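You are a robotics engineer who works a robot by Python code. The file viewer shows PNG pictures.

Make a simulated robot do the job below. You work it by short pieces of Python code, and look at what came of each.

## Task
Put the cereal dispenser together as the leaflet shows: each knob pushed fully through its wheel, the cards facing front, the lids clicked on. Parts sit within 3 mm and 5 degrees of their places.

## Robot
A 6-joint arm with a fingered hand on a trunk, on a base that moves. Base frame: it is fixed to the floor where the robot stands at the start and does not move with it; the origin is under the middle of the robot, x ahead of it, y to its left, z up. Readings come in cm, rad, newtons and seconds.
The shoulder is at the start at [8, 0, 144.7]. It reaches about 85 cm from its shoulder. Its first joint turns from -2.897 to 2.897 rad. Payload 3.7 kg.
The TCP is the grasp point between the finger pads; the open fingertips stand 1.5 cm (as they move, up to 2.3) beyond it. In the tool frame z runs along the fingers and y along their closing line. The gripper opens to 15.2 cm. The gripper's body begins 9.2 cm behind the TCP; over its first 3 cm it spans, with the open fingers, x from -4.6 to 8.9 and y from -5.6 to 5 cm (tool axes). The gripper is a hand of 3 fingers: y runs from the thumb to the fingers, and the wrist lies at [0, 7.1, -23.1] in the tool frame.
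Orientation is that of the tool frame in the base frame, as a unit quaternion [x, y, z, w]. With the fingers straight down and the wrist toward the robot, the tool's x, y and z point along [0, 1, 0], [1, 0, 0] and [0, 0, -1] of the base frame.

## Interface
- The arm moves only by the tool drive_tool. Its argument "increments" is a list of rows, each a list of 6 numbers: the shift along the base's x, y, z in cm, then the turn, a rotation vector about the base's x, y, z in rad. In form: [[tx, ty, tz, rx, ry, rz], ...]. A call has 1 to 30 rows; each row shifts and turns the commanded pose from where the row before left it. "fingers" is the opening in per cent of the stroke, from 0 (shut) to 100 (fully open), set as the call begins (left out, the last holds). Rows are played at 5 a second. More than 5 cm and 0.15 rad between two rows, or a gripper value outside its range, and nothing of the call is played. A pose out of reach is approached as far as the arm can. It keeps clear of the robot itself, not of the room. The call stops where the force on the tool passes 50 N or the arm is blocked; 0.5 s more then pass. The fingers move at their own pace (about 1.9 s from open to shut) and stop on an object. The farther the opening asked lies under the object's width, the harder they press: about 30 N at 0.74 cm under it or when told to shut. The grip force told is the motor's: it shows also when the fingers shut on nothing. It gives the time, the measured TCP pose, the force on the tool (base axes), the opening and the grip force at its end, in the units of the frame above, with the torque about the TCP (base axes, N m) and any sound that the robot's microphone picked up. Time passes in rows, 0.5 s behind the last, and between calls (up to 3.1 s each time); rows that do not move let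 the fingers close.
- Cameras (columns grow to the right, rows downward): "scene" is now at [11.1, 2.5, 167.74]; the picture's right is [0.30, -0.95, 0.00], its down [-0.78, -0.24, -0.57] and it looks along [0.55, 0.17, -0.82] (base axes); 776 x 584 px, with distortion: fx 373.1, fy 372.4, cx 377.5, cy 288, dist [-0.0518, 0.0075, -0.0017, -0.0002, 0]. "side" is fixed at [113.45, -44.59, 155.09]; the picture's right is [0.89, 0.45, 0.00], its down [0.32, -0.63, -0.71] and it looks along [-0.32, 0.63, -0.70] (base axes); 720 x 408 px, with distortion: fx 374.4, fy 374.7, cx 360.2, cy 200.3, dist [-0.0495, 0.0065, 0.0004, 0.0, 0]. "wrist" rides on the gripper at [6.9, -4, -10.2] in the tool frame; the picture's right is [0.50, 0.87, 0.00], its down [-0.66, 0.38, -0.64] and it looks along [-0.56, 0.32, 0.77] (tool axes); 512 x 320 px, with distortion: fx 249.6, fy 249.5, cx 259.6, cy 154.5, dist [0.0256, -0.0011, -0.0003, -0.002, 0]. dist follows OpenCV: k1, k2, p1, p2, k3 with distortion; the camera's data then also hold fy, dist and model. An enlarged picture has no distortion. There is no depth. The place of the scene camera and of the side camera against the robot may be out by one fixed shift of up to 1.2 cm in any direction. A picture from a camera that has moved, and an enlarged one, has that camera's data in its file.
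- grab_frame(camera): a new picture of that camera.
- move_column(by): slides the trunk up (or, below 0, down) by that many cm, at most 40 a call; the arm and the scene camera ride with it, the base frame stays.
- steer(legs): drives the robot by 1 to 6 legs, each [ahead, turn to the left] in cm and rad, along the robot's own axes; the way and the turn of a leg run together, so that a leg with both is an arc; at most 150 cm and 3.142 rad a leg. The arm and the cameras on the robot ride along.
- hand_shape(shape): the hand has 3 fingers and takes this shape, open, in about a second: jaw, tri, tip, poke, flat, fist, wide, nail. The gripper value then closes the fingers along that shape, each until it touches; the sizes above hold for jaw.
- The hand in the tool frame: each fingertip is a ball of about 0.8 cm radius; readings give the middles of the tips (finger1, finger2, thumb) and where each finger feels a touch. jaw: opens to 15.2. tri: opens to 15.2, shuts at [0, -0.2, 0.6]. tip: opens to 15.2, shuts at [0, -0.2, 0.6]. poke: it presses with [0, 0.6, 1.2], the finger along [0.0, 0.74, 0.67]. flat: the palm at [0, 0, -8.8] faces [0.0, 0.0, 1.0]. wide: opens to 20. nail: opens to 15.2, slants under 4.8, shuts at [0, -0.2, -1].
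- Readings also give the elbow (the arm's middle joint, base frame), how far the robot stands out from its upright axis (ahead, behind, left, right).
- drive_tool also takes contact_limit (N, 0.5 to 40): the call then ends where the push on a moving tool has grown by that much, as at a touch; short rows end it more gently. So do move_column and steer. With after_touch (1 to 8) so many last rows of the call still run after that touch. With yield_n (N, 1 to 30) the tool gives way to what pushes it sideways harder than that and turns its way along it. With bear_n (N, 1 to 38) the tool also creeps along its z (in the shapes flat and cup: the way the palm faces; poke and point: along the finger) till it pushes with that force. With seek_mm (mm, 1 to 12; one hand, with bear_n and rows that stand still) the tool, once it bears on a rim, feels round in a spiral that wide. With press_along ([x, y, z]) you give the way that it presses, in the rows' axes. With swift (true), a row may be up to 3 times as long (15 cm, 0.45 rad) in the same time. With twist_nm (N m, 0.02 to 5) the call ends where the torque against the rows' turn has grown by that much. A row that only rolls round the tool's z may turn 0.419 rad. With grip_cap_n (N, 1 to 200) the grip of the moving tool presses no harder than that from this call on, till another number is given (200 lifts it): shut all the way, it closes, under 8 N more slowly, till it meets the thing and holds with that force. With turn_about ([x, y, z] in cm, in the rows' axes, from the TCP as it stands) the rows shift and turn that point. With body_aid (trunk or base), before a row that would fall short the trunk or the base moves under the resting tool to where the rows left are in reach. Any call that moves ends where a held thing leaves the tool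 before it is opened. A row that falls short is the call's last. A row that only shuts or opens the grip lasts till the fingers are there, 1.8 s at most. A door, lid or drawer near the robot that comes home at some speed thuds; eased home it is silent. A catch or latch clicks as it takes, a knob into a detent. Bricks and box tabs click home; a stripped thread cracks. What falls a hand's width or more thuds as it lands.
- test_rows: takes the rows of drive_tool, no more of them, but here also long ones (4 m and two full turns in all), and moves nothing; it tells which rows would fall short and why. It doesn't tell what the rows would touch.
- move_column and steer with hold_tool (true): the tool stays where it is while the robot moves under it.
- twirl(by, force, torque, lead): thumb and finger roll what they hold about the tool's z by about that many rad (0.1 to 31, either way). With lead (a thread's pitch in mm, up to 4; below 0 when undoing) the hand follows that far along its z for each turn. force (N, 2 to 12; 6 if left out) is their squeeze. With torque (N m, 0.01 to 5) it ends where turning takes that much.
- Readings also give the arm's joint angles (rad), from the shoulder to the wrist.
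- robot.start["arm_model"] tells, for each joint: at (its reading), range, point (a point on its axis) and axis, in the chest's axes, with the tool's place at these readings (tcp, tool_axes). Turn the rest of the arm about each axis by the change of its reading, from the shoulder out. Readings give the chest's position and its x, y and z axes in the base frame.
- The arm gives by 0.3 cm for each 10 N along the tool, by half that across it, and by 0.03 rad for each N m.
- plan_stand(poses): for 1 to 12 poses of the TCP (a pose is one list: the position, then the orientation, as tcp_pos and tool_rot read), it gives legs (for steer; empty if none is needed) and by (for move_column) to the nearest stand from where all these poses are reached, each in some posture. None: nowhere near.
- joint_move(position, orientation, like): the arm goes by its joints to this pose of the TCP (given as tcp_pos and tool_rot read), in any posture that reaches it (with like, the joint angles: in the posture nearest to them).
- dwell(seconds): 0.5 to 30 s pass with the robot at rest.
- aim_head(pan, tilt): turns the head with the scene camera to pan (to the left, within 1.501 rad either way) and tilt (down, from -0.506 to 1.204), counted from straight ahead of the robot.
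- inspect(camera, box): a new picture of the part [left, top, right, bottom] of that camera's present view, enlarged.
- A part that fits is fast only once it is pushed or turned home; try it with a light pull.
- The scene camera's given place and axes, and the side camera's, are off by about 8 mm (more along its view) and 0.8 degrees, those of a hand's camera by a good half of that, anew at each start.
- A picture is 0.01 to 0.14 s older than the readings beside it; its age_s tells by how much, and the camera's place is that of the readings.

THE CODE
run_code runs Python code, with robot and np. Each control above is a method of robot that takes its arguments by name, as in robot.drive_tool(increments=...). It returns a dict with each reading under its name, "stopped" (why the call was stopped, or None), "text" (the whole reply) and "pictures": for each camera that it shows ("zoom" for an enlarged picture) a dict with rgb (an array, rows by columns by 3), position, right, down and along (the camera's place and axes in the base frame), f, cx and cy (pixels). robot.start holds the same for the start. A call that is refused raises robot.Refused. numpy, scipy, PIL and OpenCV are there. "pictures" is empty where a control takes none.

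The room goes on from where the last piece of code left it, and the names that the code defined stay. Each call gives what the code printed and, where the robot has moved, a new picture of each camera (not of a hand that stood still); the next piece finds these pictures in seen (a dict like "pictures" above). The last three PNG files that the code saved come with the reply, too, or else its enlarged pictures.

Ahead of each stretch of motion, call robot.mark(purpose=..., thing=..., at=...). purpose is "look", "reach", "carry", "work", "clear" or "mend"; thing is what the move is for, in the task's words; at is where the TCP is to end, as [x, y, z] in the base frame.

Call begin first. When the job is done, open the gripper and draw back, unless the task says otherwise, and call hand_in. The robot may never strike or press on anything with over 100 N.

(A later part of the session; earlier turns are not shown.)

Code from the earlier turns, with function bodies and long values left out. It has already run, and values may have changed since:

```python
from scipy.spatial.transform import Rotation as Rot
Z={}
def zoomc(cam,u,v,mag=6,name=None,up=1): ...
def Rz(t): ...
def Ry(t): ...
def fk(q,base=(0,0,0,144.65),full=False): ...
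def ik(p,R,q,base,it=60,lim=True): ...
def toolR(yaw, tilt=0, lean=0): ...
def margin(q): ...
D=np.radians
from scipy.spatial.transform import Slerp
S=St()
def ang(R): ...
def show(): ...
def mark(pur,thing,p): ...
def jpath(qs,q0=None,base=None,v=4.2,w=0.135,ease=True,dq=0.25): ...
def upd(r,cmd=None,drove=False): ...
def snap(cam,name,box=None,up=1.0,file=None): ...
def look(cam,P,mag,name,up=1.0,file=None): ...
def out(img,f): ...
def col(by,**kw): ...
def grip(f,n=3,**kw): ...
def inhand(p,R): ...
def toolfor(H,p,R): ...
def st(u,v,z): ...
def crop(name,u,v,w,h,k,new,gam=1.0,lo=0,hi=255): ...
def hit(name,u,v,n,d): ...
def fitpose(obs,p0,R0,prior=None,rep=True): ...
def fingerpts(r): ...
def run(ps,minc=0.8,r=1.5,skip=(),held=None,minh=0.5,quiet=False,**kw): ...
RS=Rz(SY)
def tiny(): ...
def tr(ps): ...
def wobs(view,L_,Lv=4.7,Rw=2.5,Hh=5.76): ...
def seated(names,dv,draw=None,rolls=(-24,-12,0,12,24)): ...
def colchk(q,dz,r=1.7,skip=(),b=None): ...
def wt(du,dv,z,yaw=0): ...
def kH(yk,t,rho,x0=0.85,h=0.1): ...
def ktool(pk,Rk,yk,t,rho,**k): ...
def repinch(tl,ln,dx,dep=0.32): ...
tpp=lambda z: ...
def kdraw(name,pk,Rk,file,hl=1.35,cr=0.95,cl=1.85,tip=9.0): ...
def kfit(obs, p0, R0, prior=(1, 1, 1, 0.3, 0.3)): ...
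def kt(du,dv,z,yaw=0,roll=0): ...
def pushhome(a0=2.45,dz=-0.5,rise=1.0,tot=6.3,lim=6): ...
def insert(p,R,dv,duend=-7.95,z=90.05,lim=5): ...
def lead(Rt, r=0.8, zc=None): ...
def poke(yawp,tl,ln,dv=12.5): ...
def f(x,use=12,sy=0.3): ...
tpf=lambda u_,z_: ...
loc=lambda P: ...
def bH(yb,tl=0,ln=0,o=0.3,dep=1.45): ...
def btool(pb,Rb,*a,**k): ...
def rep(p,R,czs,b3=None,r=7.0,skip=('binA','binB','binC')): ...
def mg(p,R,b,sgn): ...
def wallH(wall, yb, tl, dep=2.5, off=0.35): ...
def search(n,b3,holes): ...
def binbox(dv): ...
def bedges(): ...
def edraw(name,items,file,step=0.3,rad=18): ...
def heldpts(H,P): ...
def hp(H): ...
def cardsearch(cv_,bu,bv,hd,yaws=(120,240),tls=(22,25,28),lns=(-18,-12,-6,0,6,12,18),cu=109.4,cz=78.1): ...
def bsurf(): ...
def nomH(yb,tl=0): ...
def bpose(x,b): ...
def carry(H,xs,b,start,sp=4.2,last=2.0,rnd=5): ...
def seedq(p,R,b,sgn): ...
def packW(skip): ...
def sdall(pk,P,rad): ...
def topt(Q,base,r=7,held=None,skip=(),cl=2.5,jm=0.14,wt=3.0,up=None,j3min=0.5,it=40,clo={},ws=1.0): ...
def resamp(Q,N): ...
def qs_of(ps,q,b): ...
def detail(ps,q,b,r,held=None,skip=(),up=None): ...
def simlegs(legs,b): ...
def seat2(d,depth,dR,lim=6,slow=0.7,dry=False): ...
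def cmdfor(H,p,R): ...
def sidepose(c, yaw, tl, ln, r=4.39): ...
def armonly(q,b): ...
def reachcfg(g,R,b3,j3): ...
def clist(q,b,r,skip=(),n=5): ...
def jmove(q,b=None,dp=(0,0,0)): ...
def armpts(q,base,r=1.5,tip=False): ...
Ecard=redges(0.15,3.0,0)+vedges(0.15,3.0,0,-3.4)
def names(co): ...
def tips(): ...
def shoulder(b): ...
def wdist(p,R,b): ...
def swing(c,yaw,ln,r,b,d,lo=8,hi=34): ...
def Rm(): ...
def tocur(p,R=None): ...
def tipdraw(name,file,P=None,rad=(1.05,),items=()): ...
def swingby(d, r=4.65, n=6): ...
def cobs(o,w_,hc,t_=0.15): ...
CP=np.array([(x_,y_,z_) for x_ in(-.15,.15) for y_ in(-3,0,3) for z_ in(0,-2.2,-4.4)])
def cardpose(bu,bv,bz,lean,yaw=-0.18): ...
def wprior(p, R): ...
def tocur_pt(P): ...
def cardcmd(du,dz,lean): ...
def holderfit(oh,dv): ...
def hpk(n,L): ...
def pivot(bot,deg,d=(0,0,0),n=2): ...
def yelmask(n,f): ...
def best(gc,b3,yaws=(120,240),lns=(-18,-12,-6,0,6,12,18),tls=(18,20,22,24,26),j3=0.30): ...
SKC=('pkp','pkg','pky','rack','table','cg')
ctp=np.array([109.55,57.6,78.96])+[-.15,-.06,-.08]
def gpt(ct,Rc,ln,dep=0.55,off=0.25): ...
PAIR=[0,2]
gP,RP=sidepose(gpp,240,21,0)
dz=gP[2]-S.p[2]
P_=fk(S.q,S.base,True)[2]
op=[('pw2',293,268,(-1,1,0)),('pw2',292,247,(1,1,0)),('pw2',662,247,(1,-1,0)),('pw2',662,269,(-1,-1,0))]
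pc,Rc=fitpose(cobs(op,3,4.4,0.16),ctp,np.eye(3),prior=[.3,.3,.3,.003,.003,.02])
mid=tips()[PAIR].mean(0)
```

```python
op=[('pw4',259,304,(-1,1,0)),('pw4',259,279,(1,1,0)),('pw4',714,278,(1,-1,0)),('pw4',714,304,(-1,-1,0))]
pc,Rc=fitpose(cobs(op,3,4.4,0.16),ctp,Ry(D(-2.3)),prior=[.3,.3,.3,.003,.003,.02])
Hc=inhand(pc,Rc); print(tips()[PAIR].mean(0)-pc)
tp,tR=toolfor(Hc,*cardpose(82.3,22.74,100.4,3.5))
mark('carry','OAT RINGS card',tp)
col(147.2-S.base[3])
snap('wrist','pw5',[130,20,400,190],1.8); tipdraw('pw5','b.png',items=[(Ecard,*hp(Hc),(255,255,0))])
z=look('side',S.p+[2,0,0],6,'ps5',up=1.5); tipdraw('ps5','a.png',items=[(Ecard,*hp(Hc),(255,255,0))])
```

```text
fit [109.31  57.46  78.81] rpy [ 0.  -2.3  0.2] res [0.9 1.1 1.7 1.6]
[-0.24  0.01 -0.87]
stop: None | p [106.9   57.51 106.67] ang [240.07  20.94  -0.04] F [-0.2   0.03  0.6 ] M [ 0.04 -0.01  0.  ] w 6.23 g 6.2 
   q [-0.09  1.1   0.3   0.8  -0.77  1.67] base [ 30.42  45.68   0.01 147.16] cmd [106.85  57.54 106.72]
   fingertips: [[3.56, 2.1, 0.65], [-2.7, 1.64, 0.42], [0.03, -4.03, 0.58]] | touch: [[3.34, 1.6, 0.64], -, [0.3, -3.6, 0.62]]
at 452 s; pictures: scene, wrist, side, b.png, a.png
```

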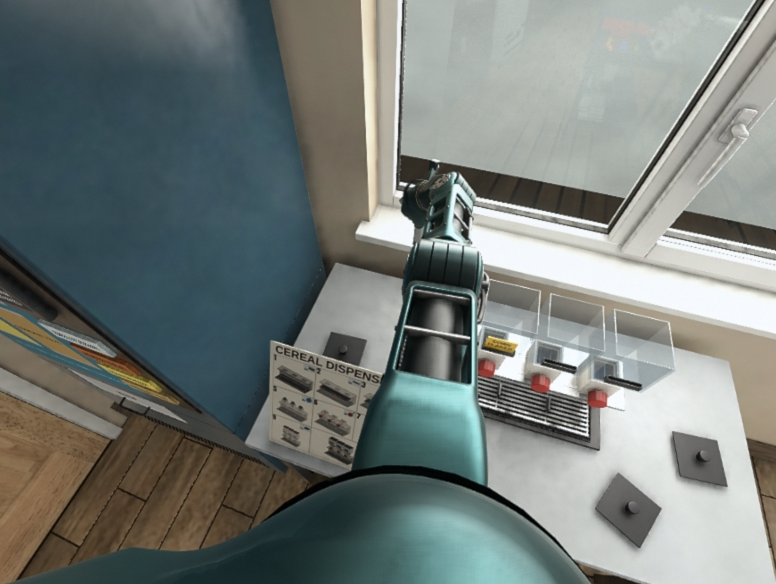

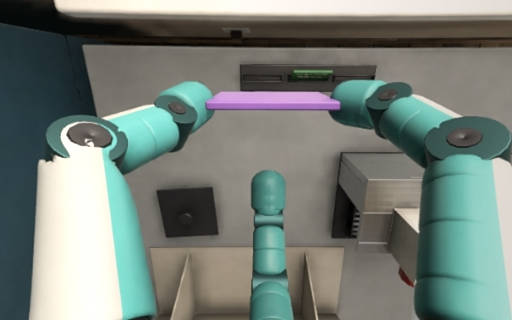

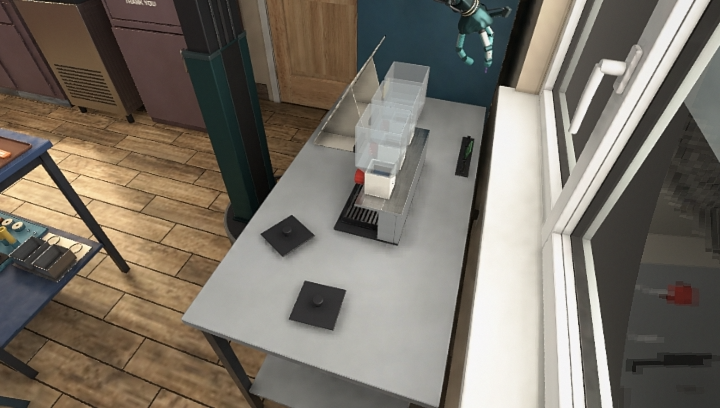

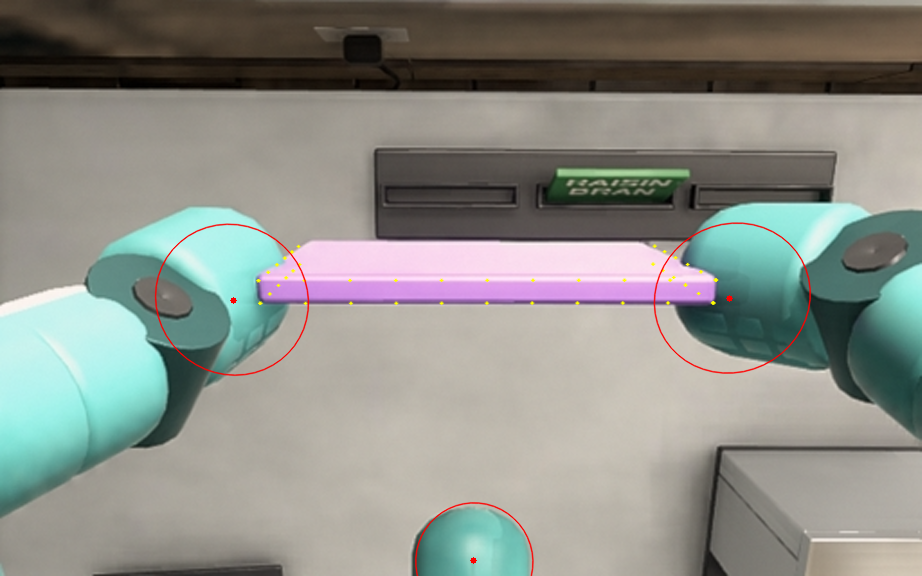

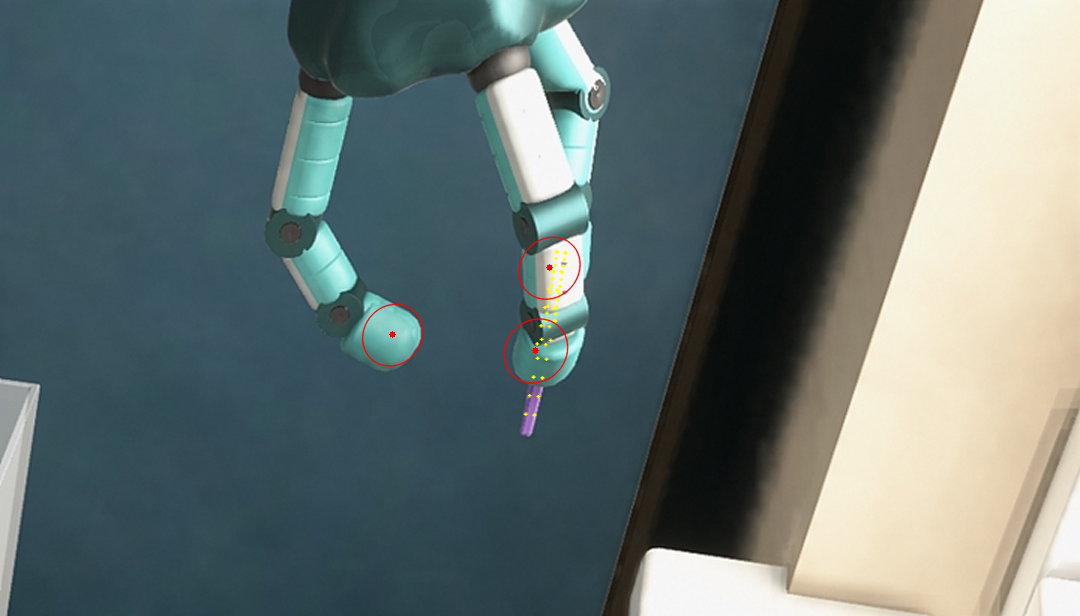

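```python
HP=heldpts(Hc,CP)
th_p,tR=toolfor(Hc,*cardpose(81.8,22.74,102.45,6))
qh,ok=seedq(th_p,tR,S.base,1); print(th_p,ang(tR),qh,ok,margin(qh),clist(qh,S.base,[4.1,3.2,4.1]))
qpre,ok=ik(th_p+[-2.0,1.0,2.0],tR,qh,S.base)
q0,ok=ik(S.cp,S.cR,S.q,S.base)
qm,ok=ik(np.array([86,47,113.]),toolR(D(245),D(35),0),0.5*(q0+qpre),S.base); print(qm,ok)
qm2,ok=ik(np.array([76.5,36,110.]),toolR(D(245),D(30),0),qpre,S.base); print(qm2,ok)
Q=np.vstack([resamp([q0,qm],7),resamp([qm,qm2],5)[1:],resamp([qm2,qpre],5)[1:]])
Qo=topt(Q,S.base,r=4.1,held=HP,cl=2.3,j3min=0.25)
ps=jpath(list(Qo[1:])+[qh],v=2.8,dq=0.2); print(len(ps))
detail(ps,S.q,S.base,4.1,held=HP)
print(tr(ps))
```

```text
[ 79.05  22.83 105.65] [239.69  24.66  -0.18] [ 0.81  0.36  1.68  1.01 -1.8   1.53] True 0.2025829824504355 [('BM', 0.8), ('BL', 2.2), ('BR', 2.4), ('HM', 3.5), ('cy', 4.8)]
[ 0.17  0.22  2.11  0.75 -1.49  1.92] True
[ 0.6   0.11  2.2   1.01 -1.79  1.74] True
22
[106.4  57.  106.7] yaw 242 tilt 20 m 0.41 j3 0.45 held 17.1 sill (15.48, 'BL') 
[105.2  55.8 106.9] yaw 243 tilt 20 m 0.61 j3 0.64 held 17.6 sill (14.48, 'BL') 
[103.6  54.5 107.4] yaw 245 tilt 20 m 0.80 j3 0.83 held 16.7 BL (12.65, 'BL') 
[101.8  53.2 108. ] yaw 246 tilt 21 m 0.81 j3 1.03 held 14.5 BL (10.89, 'BL') 
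[ 99.6  51.9 108.8] yaw 247 tilt 23 m 0.72 j3 1.22 held 12.1 BL (9.42, 'BL') 
[ 97.4  50.6 109.7] yaw 248 tilt 24 m 0.65 j3 1.39 held 9.7 BL (7.58, 'BL') 
[ 95.2  49.3 110.6] yaw 249 tilt 26 m 0.59 j3 1.55 held 7.6 BL (5.7, 'BL') 
[ 93.   48.  111.5] yaw 250 tilt 28 m 0.54 j3 1.70 held 5.5 BL (4.36, 'BL') 
[ 90.8  46.7 112.3] yaw 250 tilt 30 m 0.49 j3 1.83 held 3.7 BL (3.7, 'BL') 
[ 88.6  45.4 113.1] yaw 250 tilt 31 m 0.45 j3 1.94 held 2.5 BL (3.69, 'BL') 
[ 86.4  43.9 113.8] yaw 250 tilt 33 m 0.41 j3 2.05 held 2.1 BL (2.61, 'BL') 
[ 84.3  42.3 114.4] yaw 250 tilt 34 m 0.37 j3 2.14 held 2.6 BL (2.39, 'BL') 
[ 82.4  40.5 114.6] yaw 249 tilt 34 m 0.33 j3 2.20 held 2.8 BL (3.68, 'BL') 
[ 80.6  38.5 114.7] yaw 248 tilt 35 m 0.29 j3 2.25 held 2.8 BL (5.26, 'BL') 
[ 79.1  36.2 114.2] yaw 247 tilt 34 m 0.25 j3 2.26 held 2.2 BL (4.81, 'BL') 
[ 78.   33.9 113.5] yaw 245 tilt 33 m 0.21 j3 2.24 held 2.2 BL (4.61, 'BL') 
[ 77.4  31.6 112.3] yaw 244 tilt 31 m 0.18 j3 2.18 held 2.4 BL (3.95, 'BL') 
[ 77.2  29.2 110.9] yaw 244 tilt 29 m 0.16 j3 2.09 held 2.6 BM (3.25, 'BL') 
[ 77.2  26.9 109.5] yaw 243 tilt 27 m 0.15 j3 1.98 held 2.8 BM (2.78, 'BL') 
[ 77.   24.5 108.3] yaw 242 tilt 25 m 0.14 j3 1.87 held 3.1 BM (2.85, 'BM') 
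[ 78.   23.1 106.5] yaw 242 tilt 24 m 0.16 j3 1.74 held 1.9 HM (1.79, 'BM') 
[ 79.1  22.8 105.7] yaw 242 tilt 25 m 0.20 j3 1.68 held 0.8 HM (0.76, 'BM') 
every row is in reach
at 452 s; pictures: scene, wrist, side
```

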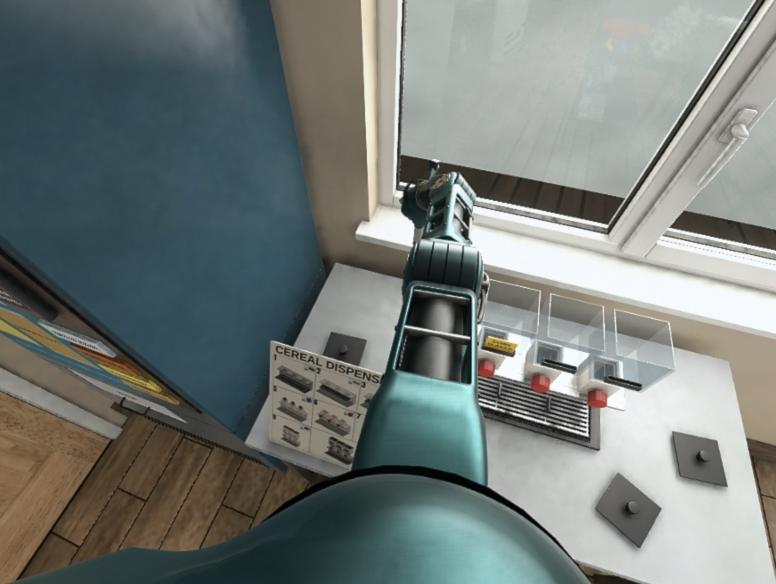

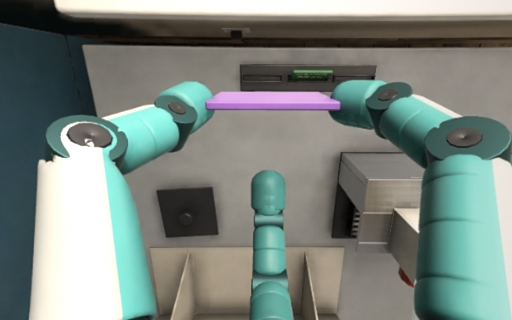

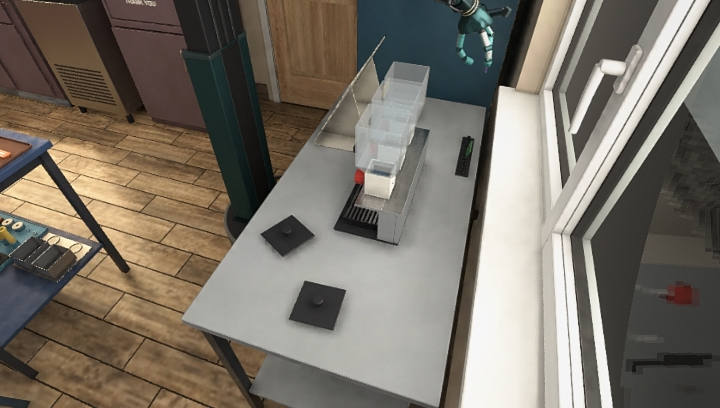

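```python
def softend(ps,fr=(0.6,0.88)):
    (a,A),(b,B)=ps[-2],ps[-1]; sl=Slerp([0,1],Rot.from_matrix([A,B]))
    return ps[:-1]+[(a+(b-a)*f,sl(f).as_matrix()) for f in fr]+[(b,B)]
r=run(softend(ps),minc=0.6,r=4.1,held=HP,minh=0.5)
print(hp(Hc)[0],tips())
pbm=st(0,0,109.1)
z=look('side',np.array([82.3,22.7,103.5]),6,'hs1',up=1.5); tipdraw('hs1','a.png',items=[(Ecard,*hp(Hc),(255,255,0)),(bedges(),pbm,RS,(0,255,0))])
snap('wrist','hw1',[130,20,400,190],1.8); tipdraw('hw1','b.png',items=[(Ecard,*hp(Hc),(255,255,0)),(bedges(),pbm,RS,(0,255,0))])
z=look('scene',np.array([82.3,22.7,103.5]),6,'hc1',up=1.2); tipdraw('hc1','c.png',items=[(Ecard,*hp(Hc),(255,255,0)),(bedges(),pbm,RS,(0,255,0))])
```

```text
rows 24 bad [] margin 0.14 jump 0.19 clear (0.76, 'BM', 23) ('held', (0.84, 'HM', 23)) q [ 0.81  0.36  1.68  1.01 -1.8   1.53]
stop: stopped in row 19: the held thing left the tool; the commanded pose is now the measured one | p [ 77.28  31.46 112.17] ang [240.25  30.33  -4.59] F [ 0.1  -0.02 -0.2 ] M [-0.   -0.01 -0.03] w 6.04 g 0.1 
   q [ 0.67  0.2   2.17  1.   -1.82  1.77] base [ 30.42  45.68   0.01 147.19] cmd [ 77.28  31.46 112.17]
   fingertips: [[3.26, 1.82, 0.56], [-3.32, 1.91, 0.63], [-0.01, -3.73, 0.59]] | joints allow a turn about the tool's z of: [1.222, -0.175] | heard: thud | stopped in row 19: the held thing left the tool; the commanded pose is now the measured one
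[ 79.44  31.51 113.56] [[ 79.23  28.31 112.91]
 [ 74.29  31.25 109.7 ]
 [ 79.17  34.73 112.33]]
at 457 s; pictures: scene, wrist, side, a.png, b.png, c.png
```

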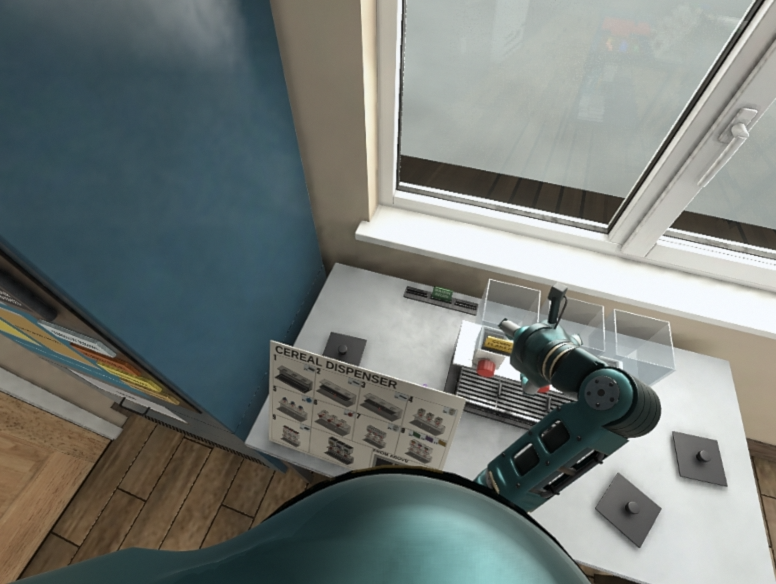

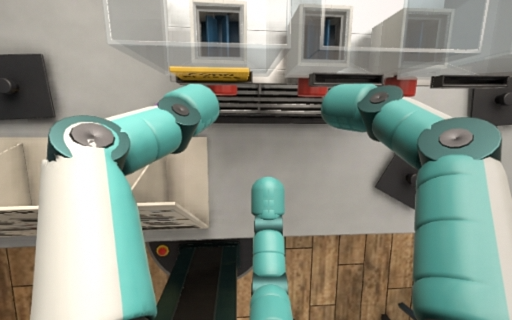

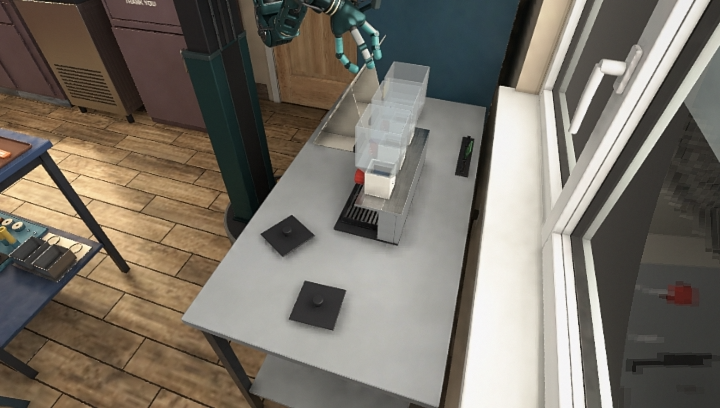

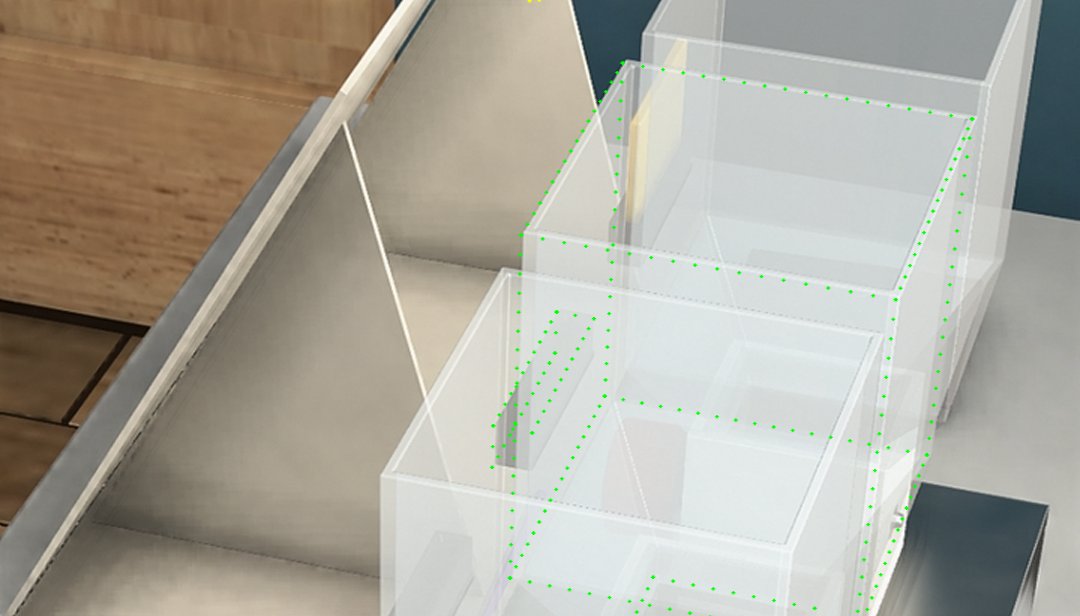

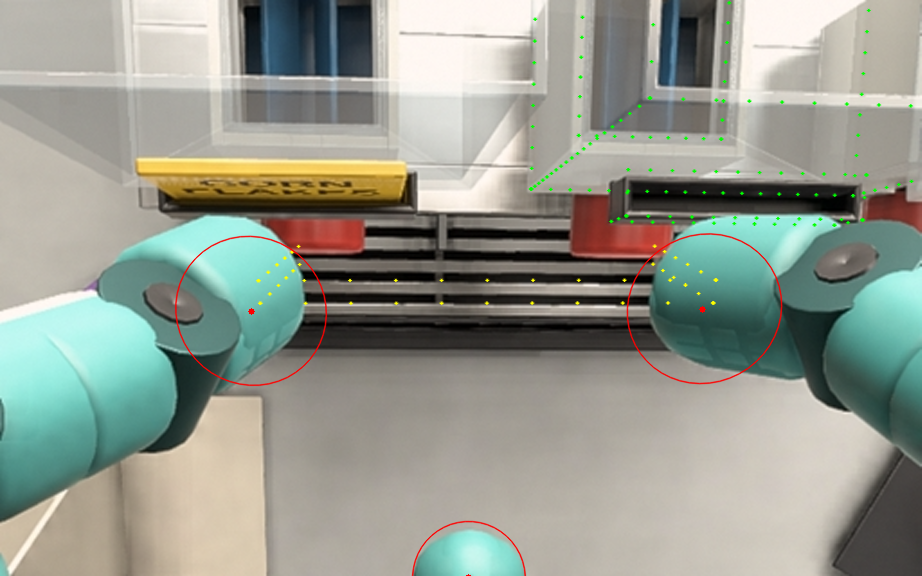

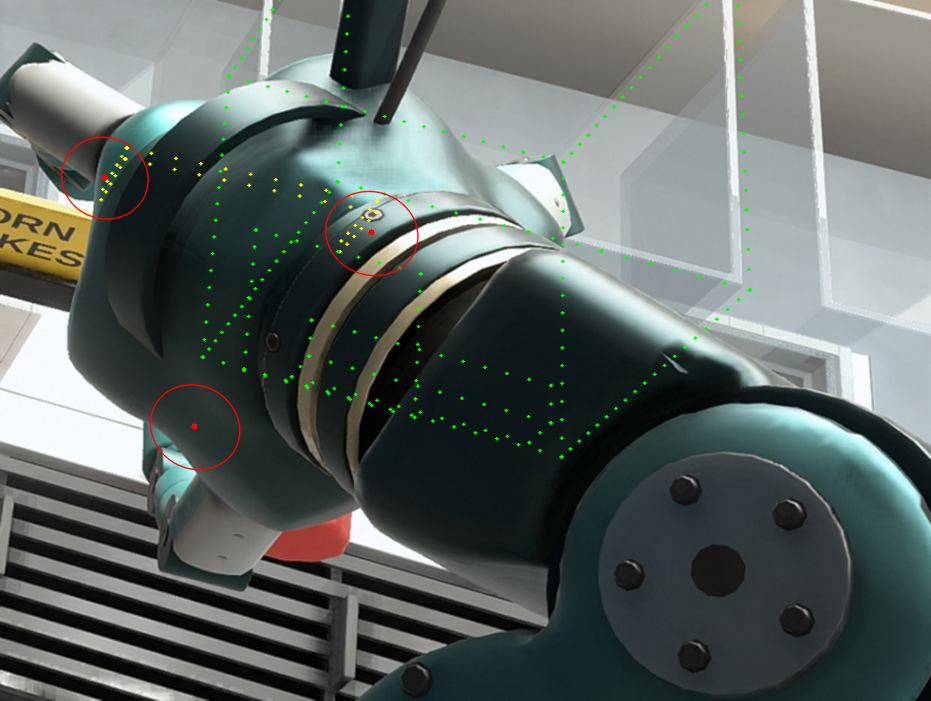

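```python
z=zoomc('scene',426,385,6,'a.png',1.2); Z['dc1']=z
snap('wrist','dw1',[110,90,270,190],1.8,'b.png')
z=look('side',np.array([77,46,74.3]),6,'ds1',up=1.5); a_=z['rgb'].astype(float); pur=np.clip(((a_[...,0]+a_[...,2])/2-a_[...,1]+2)*18,0,255); out(np.vstack([z['rgb'],np.dstack([pur]*3).astype(np.uint8)]),'c.png')
```

```text
at 457 s; pictures: a.png, b.png, c.png
```

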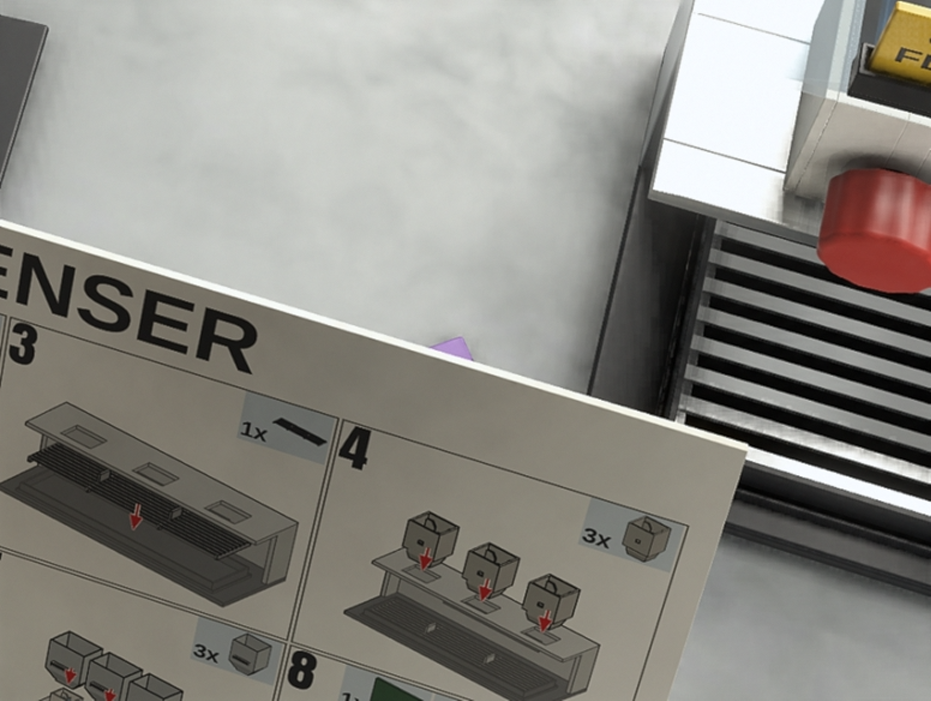

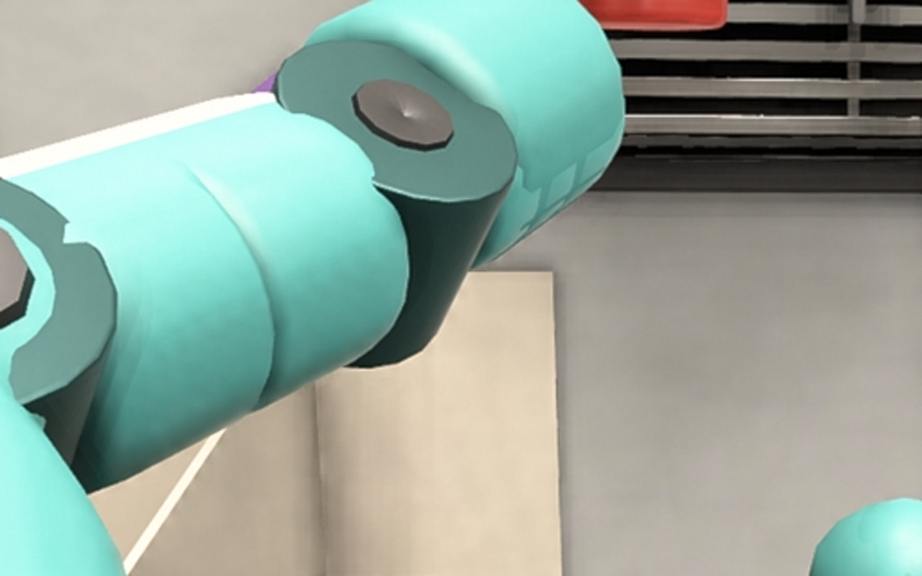

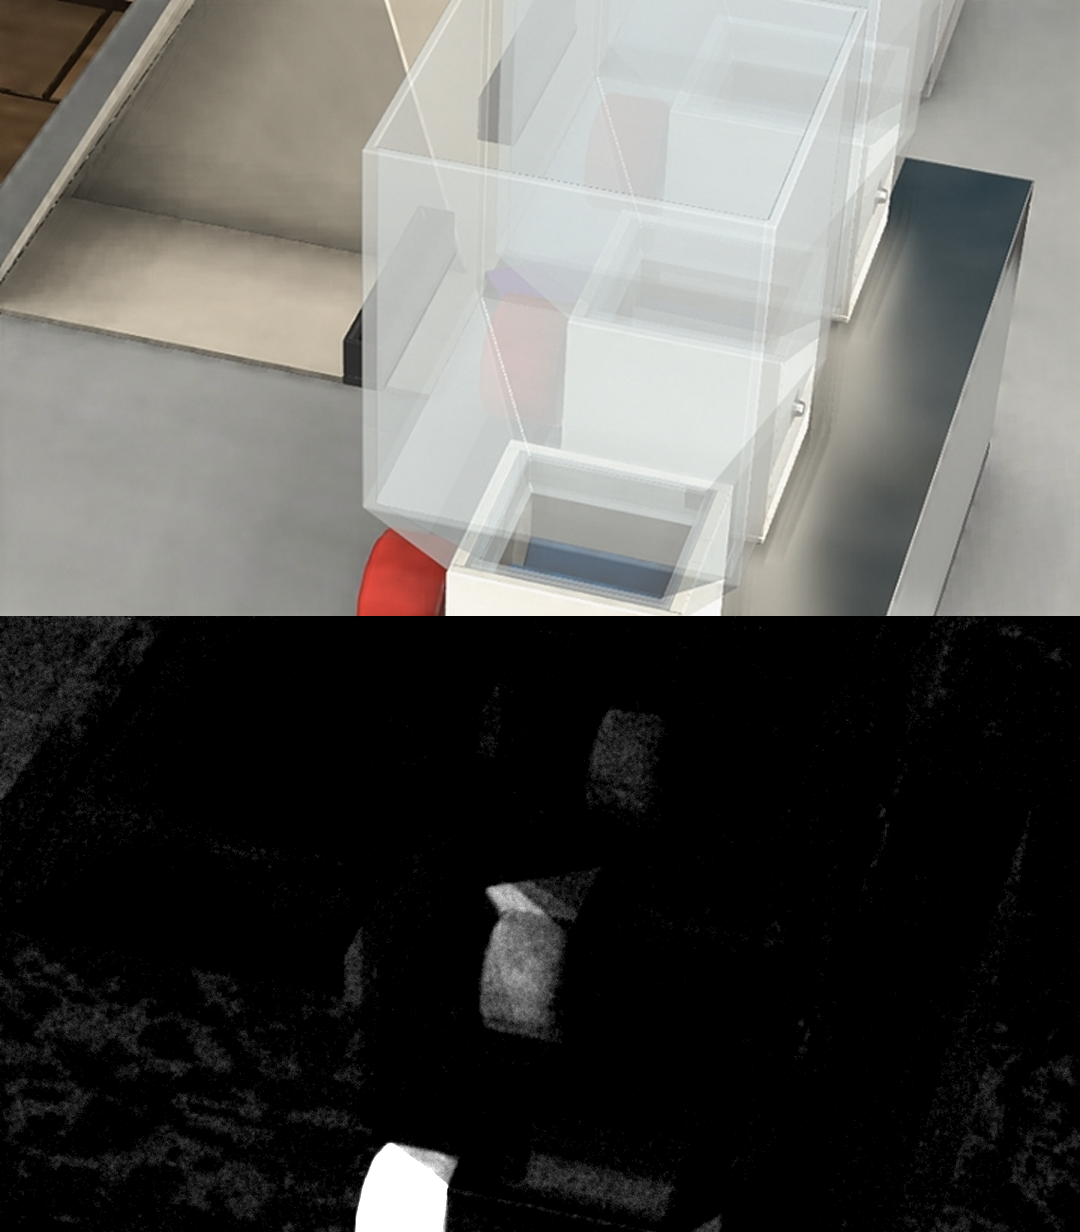

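```python
print('scene corner',hit('dc1',463,337,[0,0,1],74.33),hit('dc1',430,346,[0,0,1],74.33),hit('dc1',474,360,[0,0,1],74.33))
print('side',[hit('ds1',a,b,[0,0,1],74.33) for a,b in ((486,272),(600,251),(502,296))])
print('wrist',hit('dw1',252,92,[0,0,1],74.33),hit('dw1',277,73,[0,0,1],74.33),'leaflet base corner',hit('dw1',552,272,[0,0,1],74.1),hit('dw1',566,570,[0,0,1],74.1))
z=look('side',np.array([70,50,103]),5,'el3',up=1.4)
a_=Z['el2']['rgb'].astype(float).mean(2); b_=z['rgb'].astype(float).mean(2); b_*=np.median(a_[400:,560:]/b_[400:,560:])
out(np.clip(np.dstack([a_,b_,b_]),0,255).astype(np.uint8)[260:,330:].repeat(2,0).repeat(2,1),'a.png')
z=look('side',np.array([85,30,104]),6,'ds2',up=1.5); edraw('ds2',[(bedges(),st(0,dv,109.1),RS,(0,255,0)) for dv in(12.5,0,-12.5)],'b.png',step=1.0)
print([np.round(fingerpts(r),2).tolist() for r in (1.5,3.5,4.4,6)])
```

```text
scene corner [81.64 47.78 74.33] [80.9  48.9  74.33] [80.87 47.16 74.33]
side [array([74.26, 48.02, 74.33]), array([78.35, 50.95, 74.33]), array([75.36, 46.62, 74.33])]
wrist [80.34 49.1  74.33] [80.97 48.25 74.33] leaflet base corner [74.25 39.42 74.1 ] [63.47 39.24 74.1 ]
[[[3.4, -9.2], [4.8, -4.2], [3.09, -1.1], [1.6, 0.5]], [[3.4, -9.2], [5.68, -4.2], [4.71, -1.1], [3.6, 0.5]], [[3.4, -9.2], [5.86, -4.2], [5.3, -1.1], [4.5, 0.5]], [[3.4, -9.2], [6.18, -4.2], [6.34, -1.1], [6.1, 0.5]]]
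at 457 s; pictures: a.png, b.png
```

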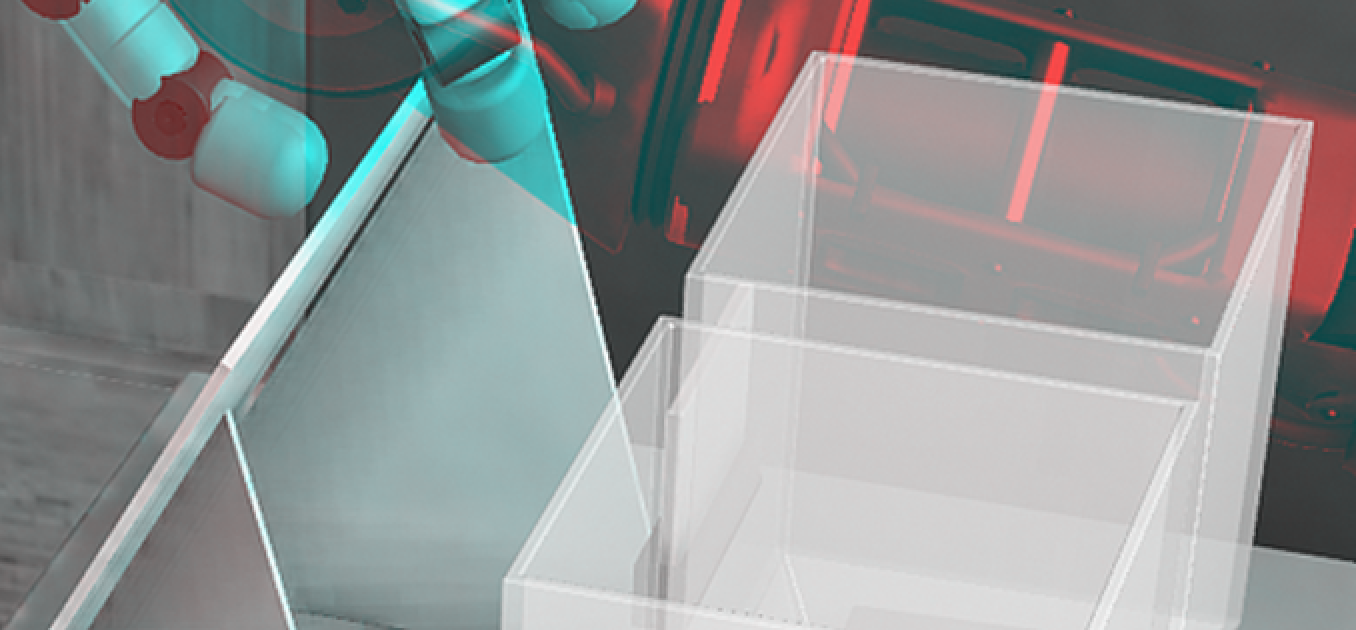

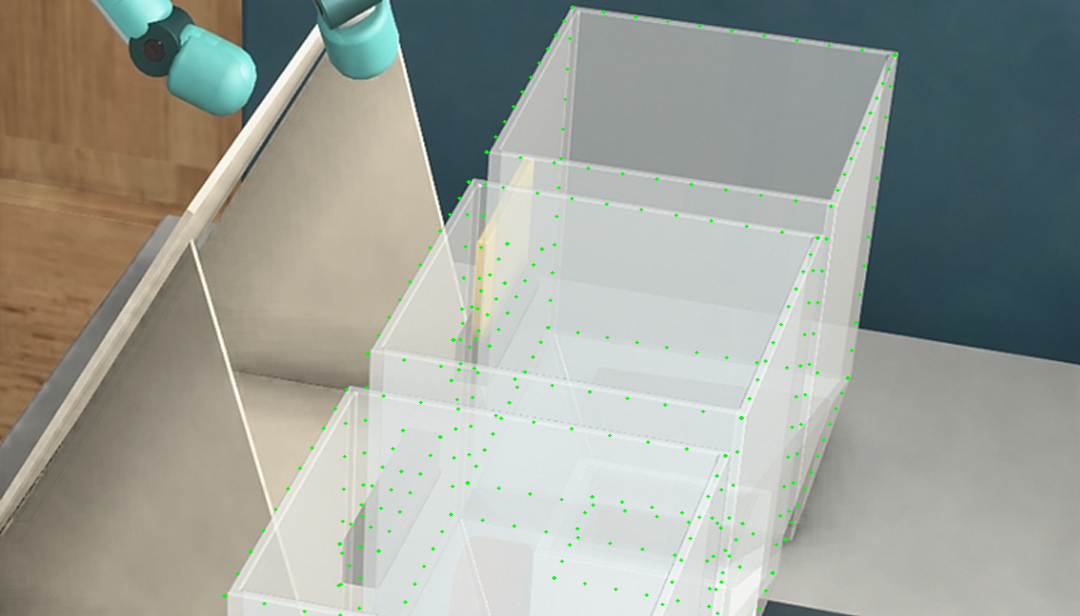

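```python
pf=np.array([77.95,47.9,74.33])
print(clist(S.q,S.base,8.4))
mark('mend','OAT RINGS card',pf+[0,0,1.2])
r=robot.hand_shape(shape='nail'); upd(r,(S.cp,S.cR)); show()
z=look('wrist',pf,5,'dw2',up=1.8,file='a.png')
z=look('side',S.p+[0,0,-2],5,'ns1',up=1.5,file='b.png')
```

```text
[('BL', 3.5), ('BM', 4.5), ('cy', 7.6), ('BR', 9.4), ('leaf', 9.8)]
stop: None | p [ 77.32  31.44 112.18] ang [240.25  30.33  -4.59] F [ 0.08 -0.11  0.5 ] M [ 0.02 -0.01  0.05] w 14.25 g 0.1 
   q [ 0.67  0.2   2.17  1.   -1.82  1.77] base [ 30.42  45.68   0.01 147.21] cmd [ 77.28  31.46 112.17]
   fingertips: [[7.2, 4.14, 0.56], [-7.18, 4.17, 0.59], [0.05, -8.25, 0.66]]
at 458 s; pictures: scene, wrist, side, a.png, b.png
```

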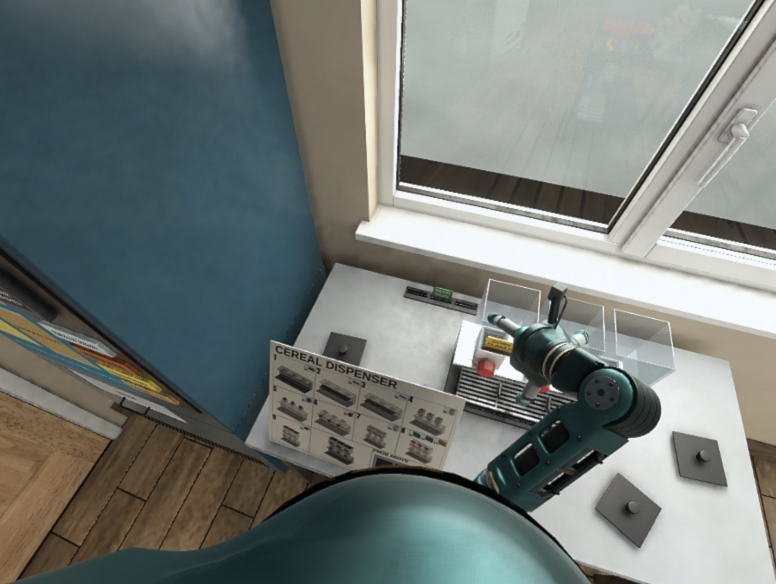

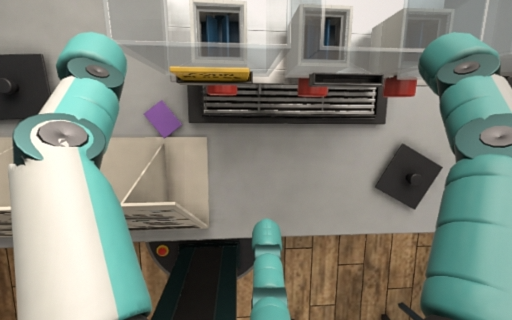

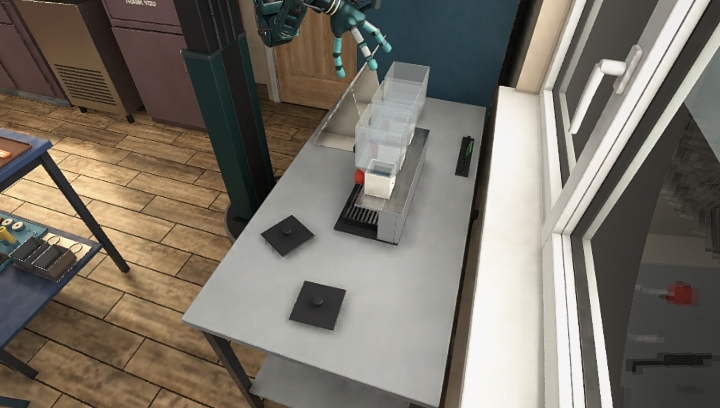

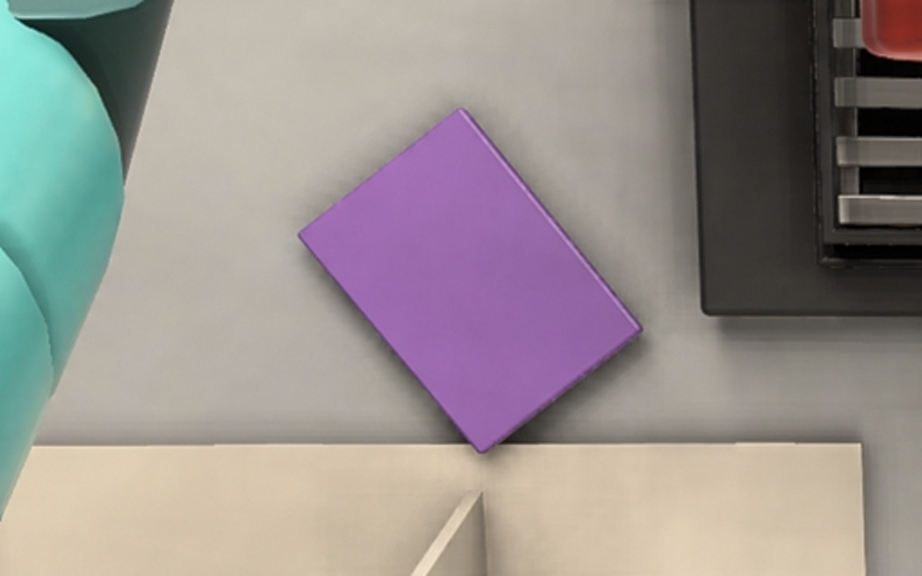

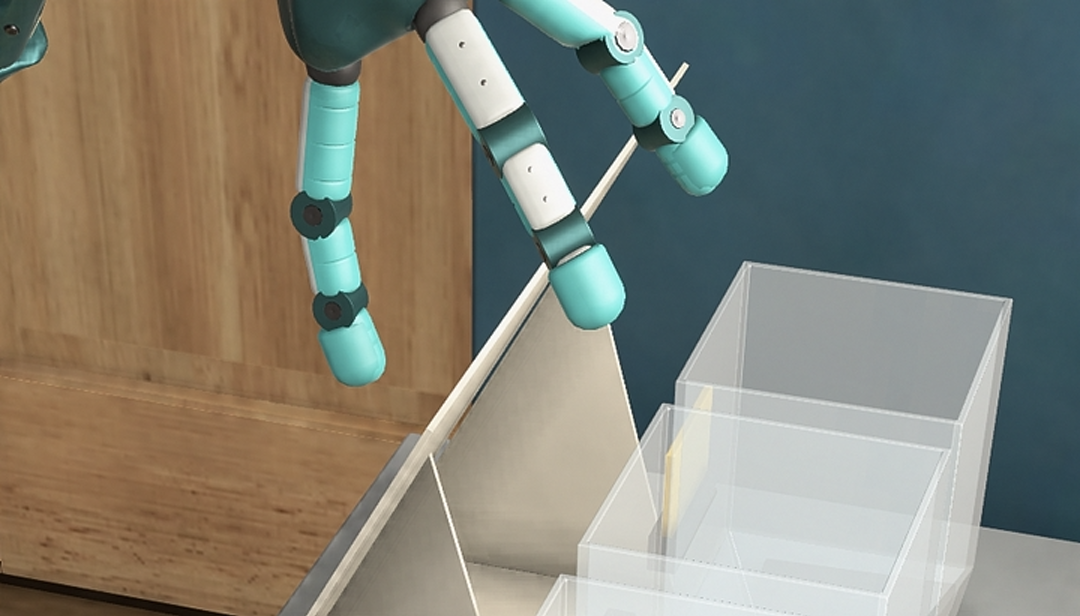

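```python
of=[('dw2',481,452,(-3,2.2,0)),('dw2',299,235,(3,2.2,0)),('dw2',460,109,(3,-2.2,0)),('dw2',637,329,(-3,-2.2,0))]
pf,Rf=fitpose(of,np.array([77.95,47.9,74.4]),Rz(D(36)),prior=[1,1,.1,.02,.02,.2])
print([np.round(pf+Rf@m[3],2) for m in of])
print('gusset end',hit('dw2',483,492,[0,0,1],74.2),'foot',hit('dw2',861,443,[0,0,1],74.15),hit('dw2',100,445,[0,0,1],74.15),'stand corner',hit('dw2',704,314,[0,0,1],75.2),hit('dw2',704,314,[0,0,1],74.5))
z=look('side',np.array([57,-33,70]),4,'tb1',up=1.5); out(crop('tb1',540,306,1080,612,1,'tb1c',gam=0.55),'a.png')
z=look('side',np.array([60,40,74]),6,'tb2',up=1.5,file='b.png')
z=look('wrist',np.array([52,20,74]),2.2,'tb3',up=1.9,file='c.png')
```

```text
fit [77.82 47.59 74.29] rpy [ 0.75  3.77 37.76] res [2.3 1.4 2.4 2.6]
[array([74.11, 47.5 , 74.52]), array([78.84, 51.17, 74.12]), array([81.54, 47.68, 74.07]), array([76.8 , 44.02, 74.46])]
gusset end [73.25 47.6  74.2 ] foot [74.29 39.37 74.15] [74.31 55.62 74.15] stand corner [77.18 42.48 75.2 ] [77.15 42.62 74.5 ]
at 458 s; pictures: a.png, b.png, c.png
```

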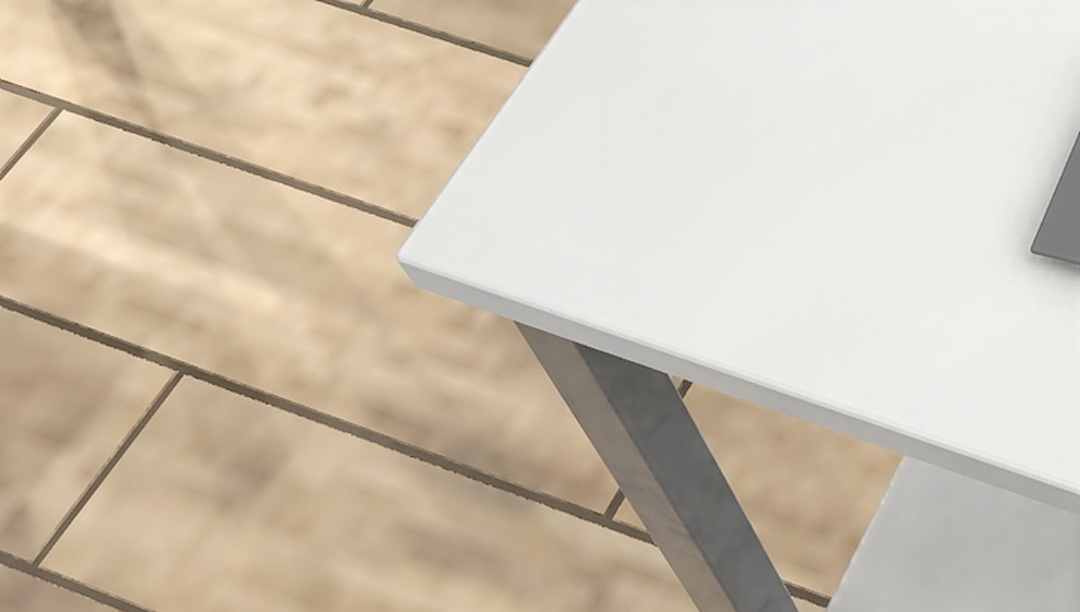

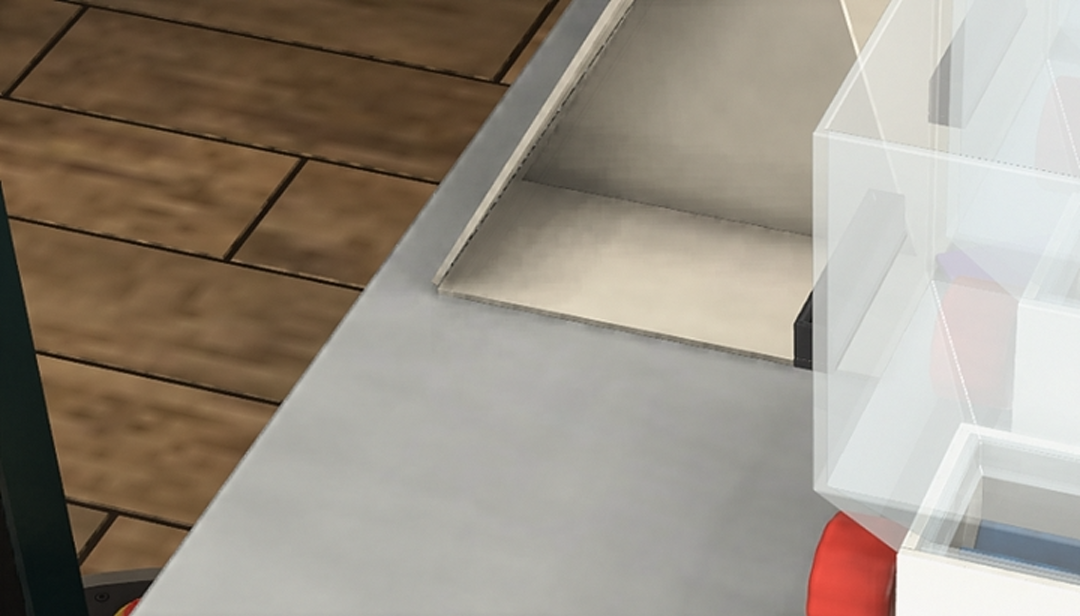

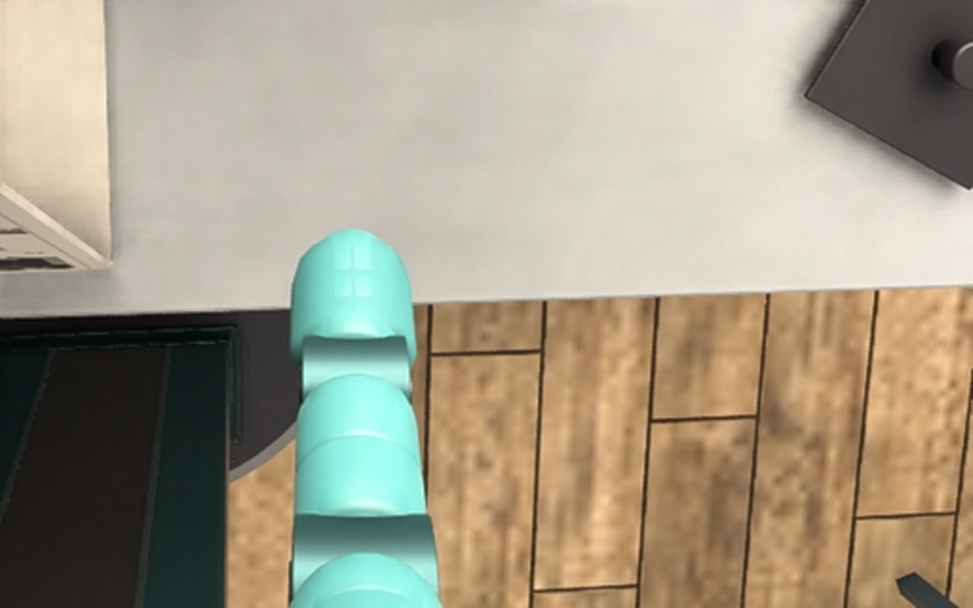

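```python
print([hit('tb2',a,b,[0,0,1],74.3) for a,b in ((525,180),(812,234),(440,290),(790,360))])
print('edge side',[hit('tb2',a,b,[0,0,1],74.0) for a,b in ((570,3),(362,291),(140,612))],[hit('tb1c',a,b,[0,0,1],74.0) for a,b in ((399,258),(578,1))])
print('edge wrist',[hit('tb3',a,b,[0,0,1],74.0) for a,b in ((100,315),(430,303),(960,287))])
print('thick',hit('tb1c',416,287,[0,1,0],-34.5))
print('gusset line',[hit('ds2',a,b,[0,1,0],47.8) for a,b in ((192,241),(297,612))])
```

```text
[array([56.06, 47.69, 74.3 ]), array([68.88, 47.81, 74.3 ]), array([55.66, 39.3 , 74.3 ]), array([70.73, 39.36, 74.3 ])]
edge side [array([52.61, 61.87, 74.  ]), array([52.48, 38.6 , 74.  ]), array([52.71, 17.84, 74.  ])] [array([ 52.45, -34.67,  74.  ]), array([ 52.28, -21.76,  74.  ])]
edge wrist [array([52.3 , 40.07, 74.  ]), array([52.28, 22.91, 74.  ]), array([52.06, -6.68, 74.  ])]
thick [ 51.93 -34.5   70.86]
gusset line [array([67.53, 47.8 , 94.64]), array([71.92, 47.8 , 79.  ])]
at 458 s; pictures: none, as the robot has not moved
```

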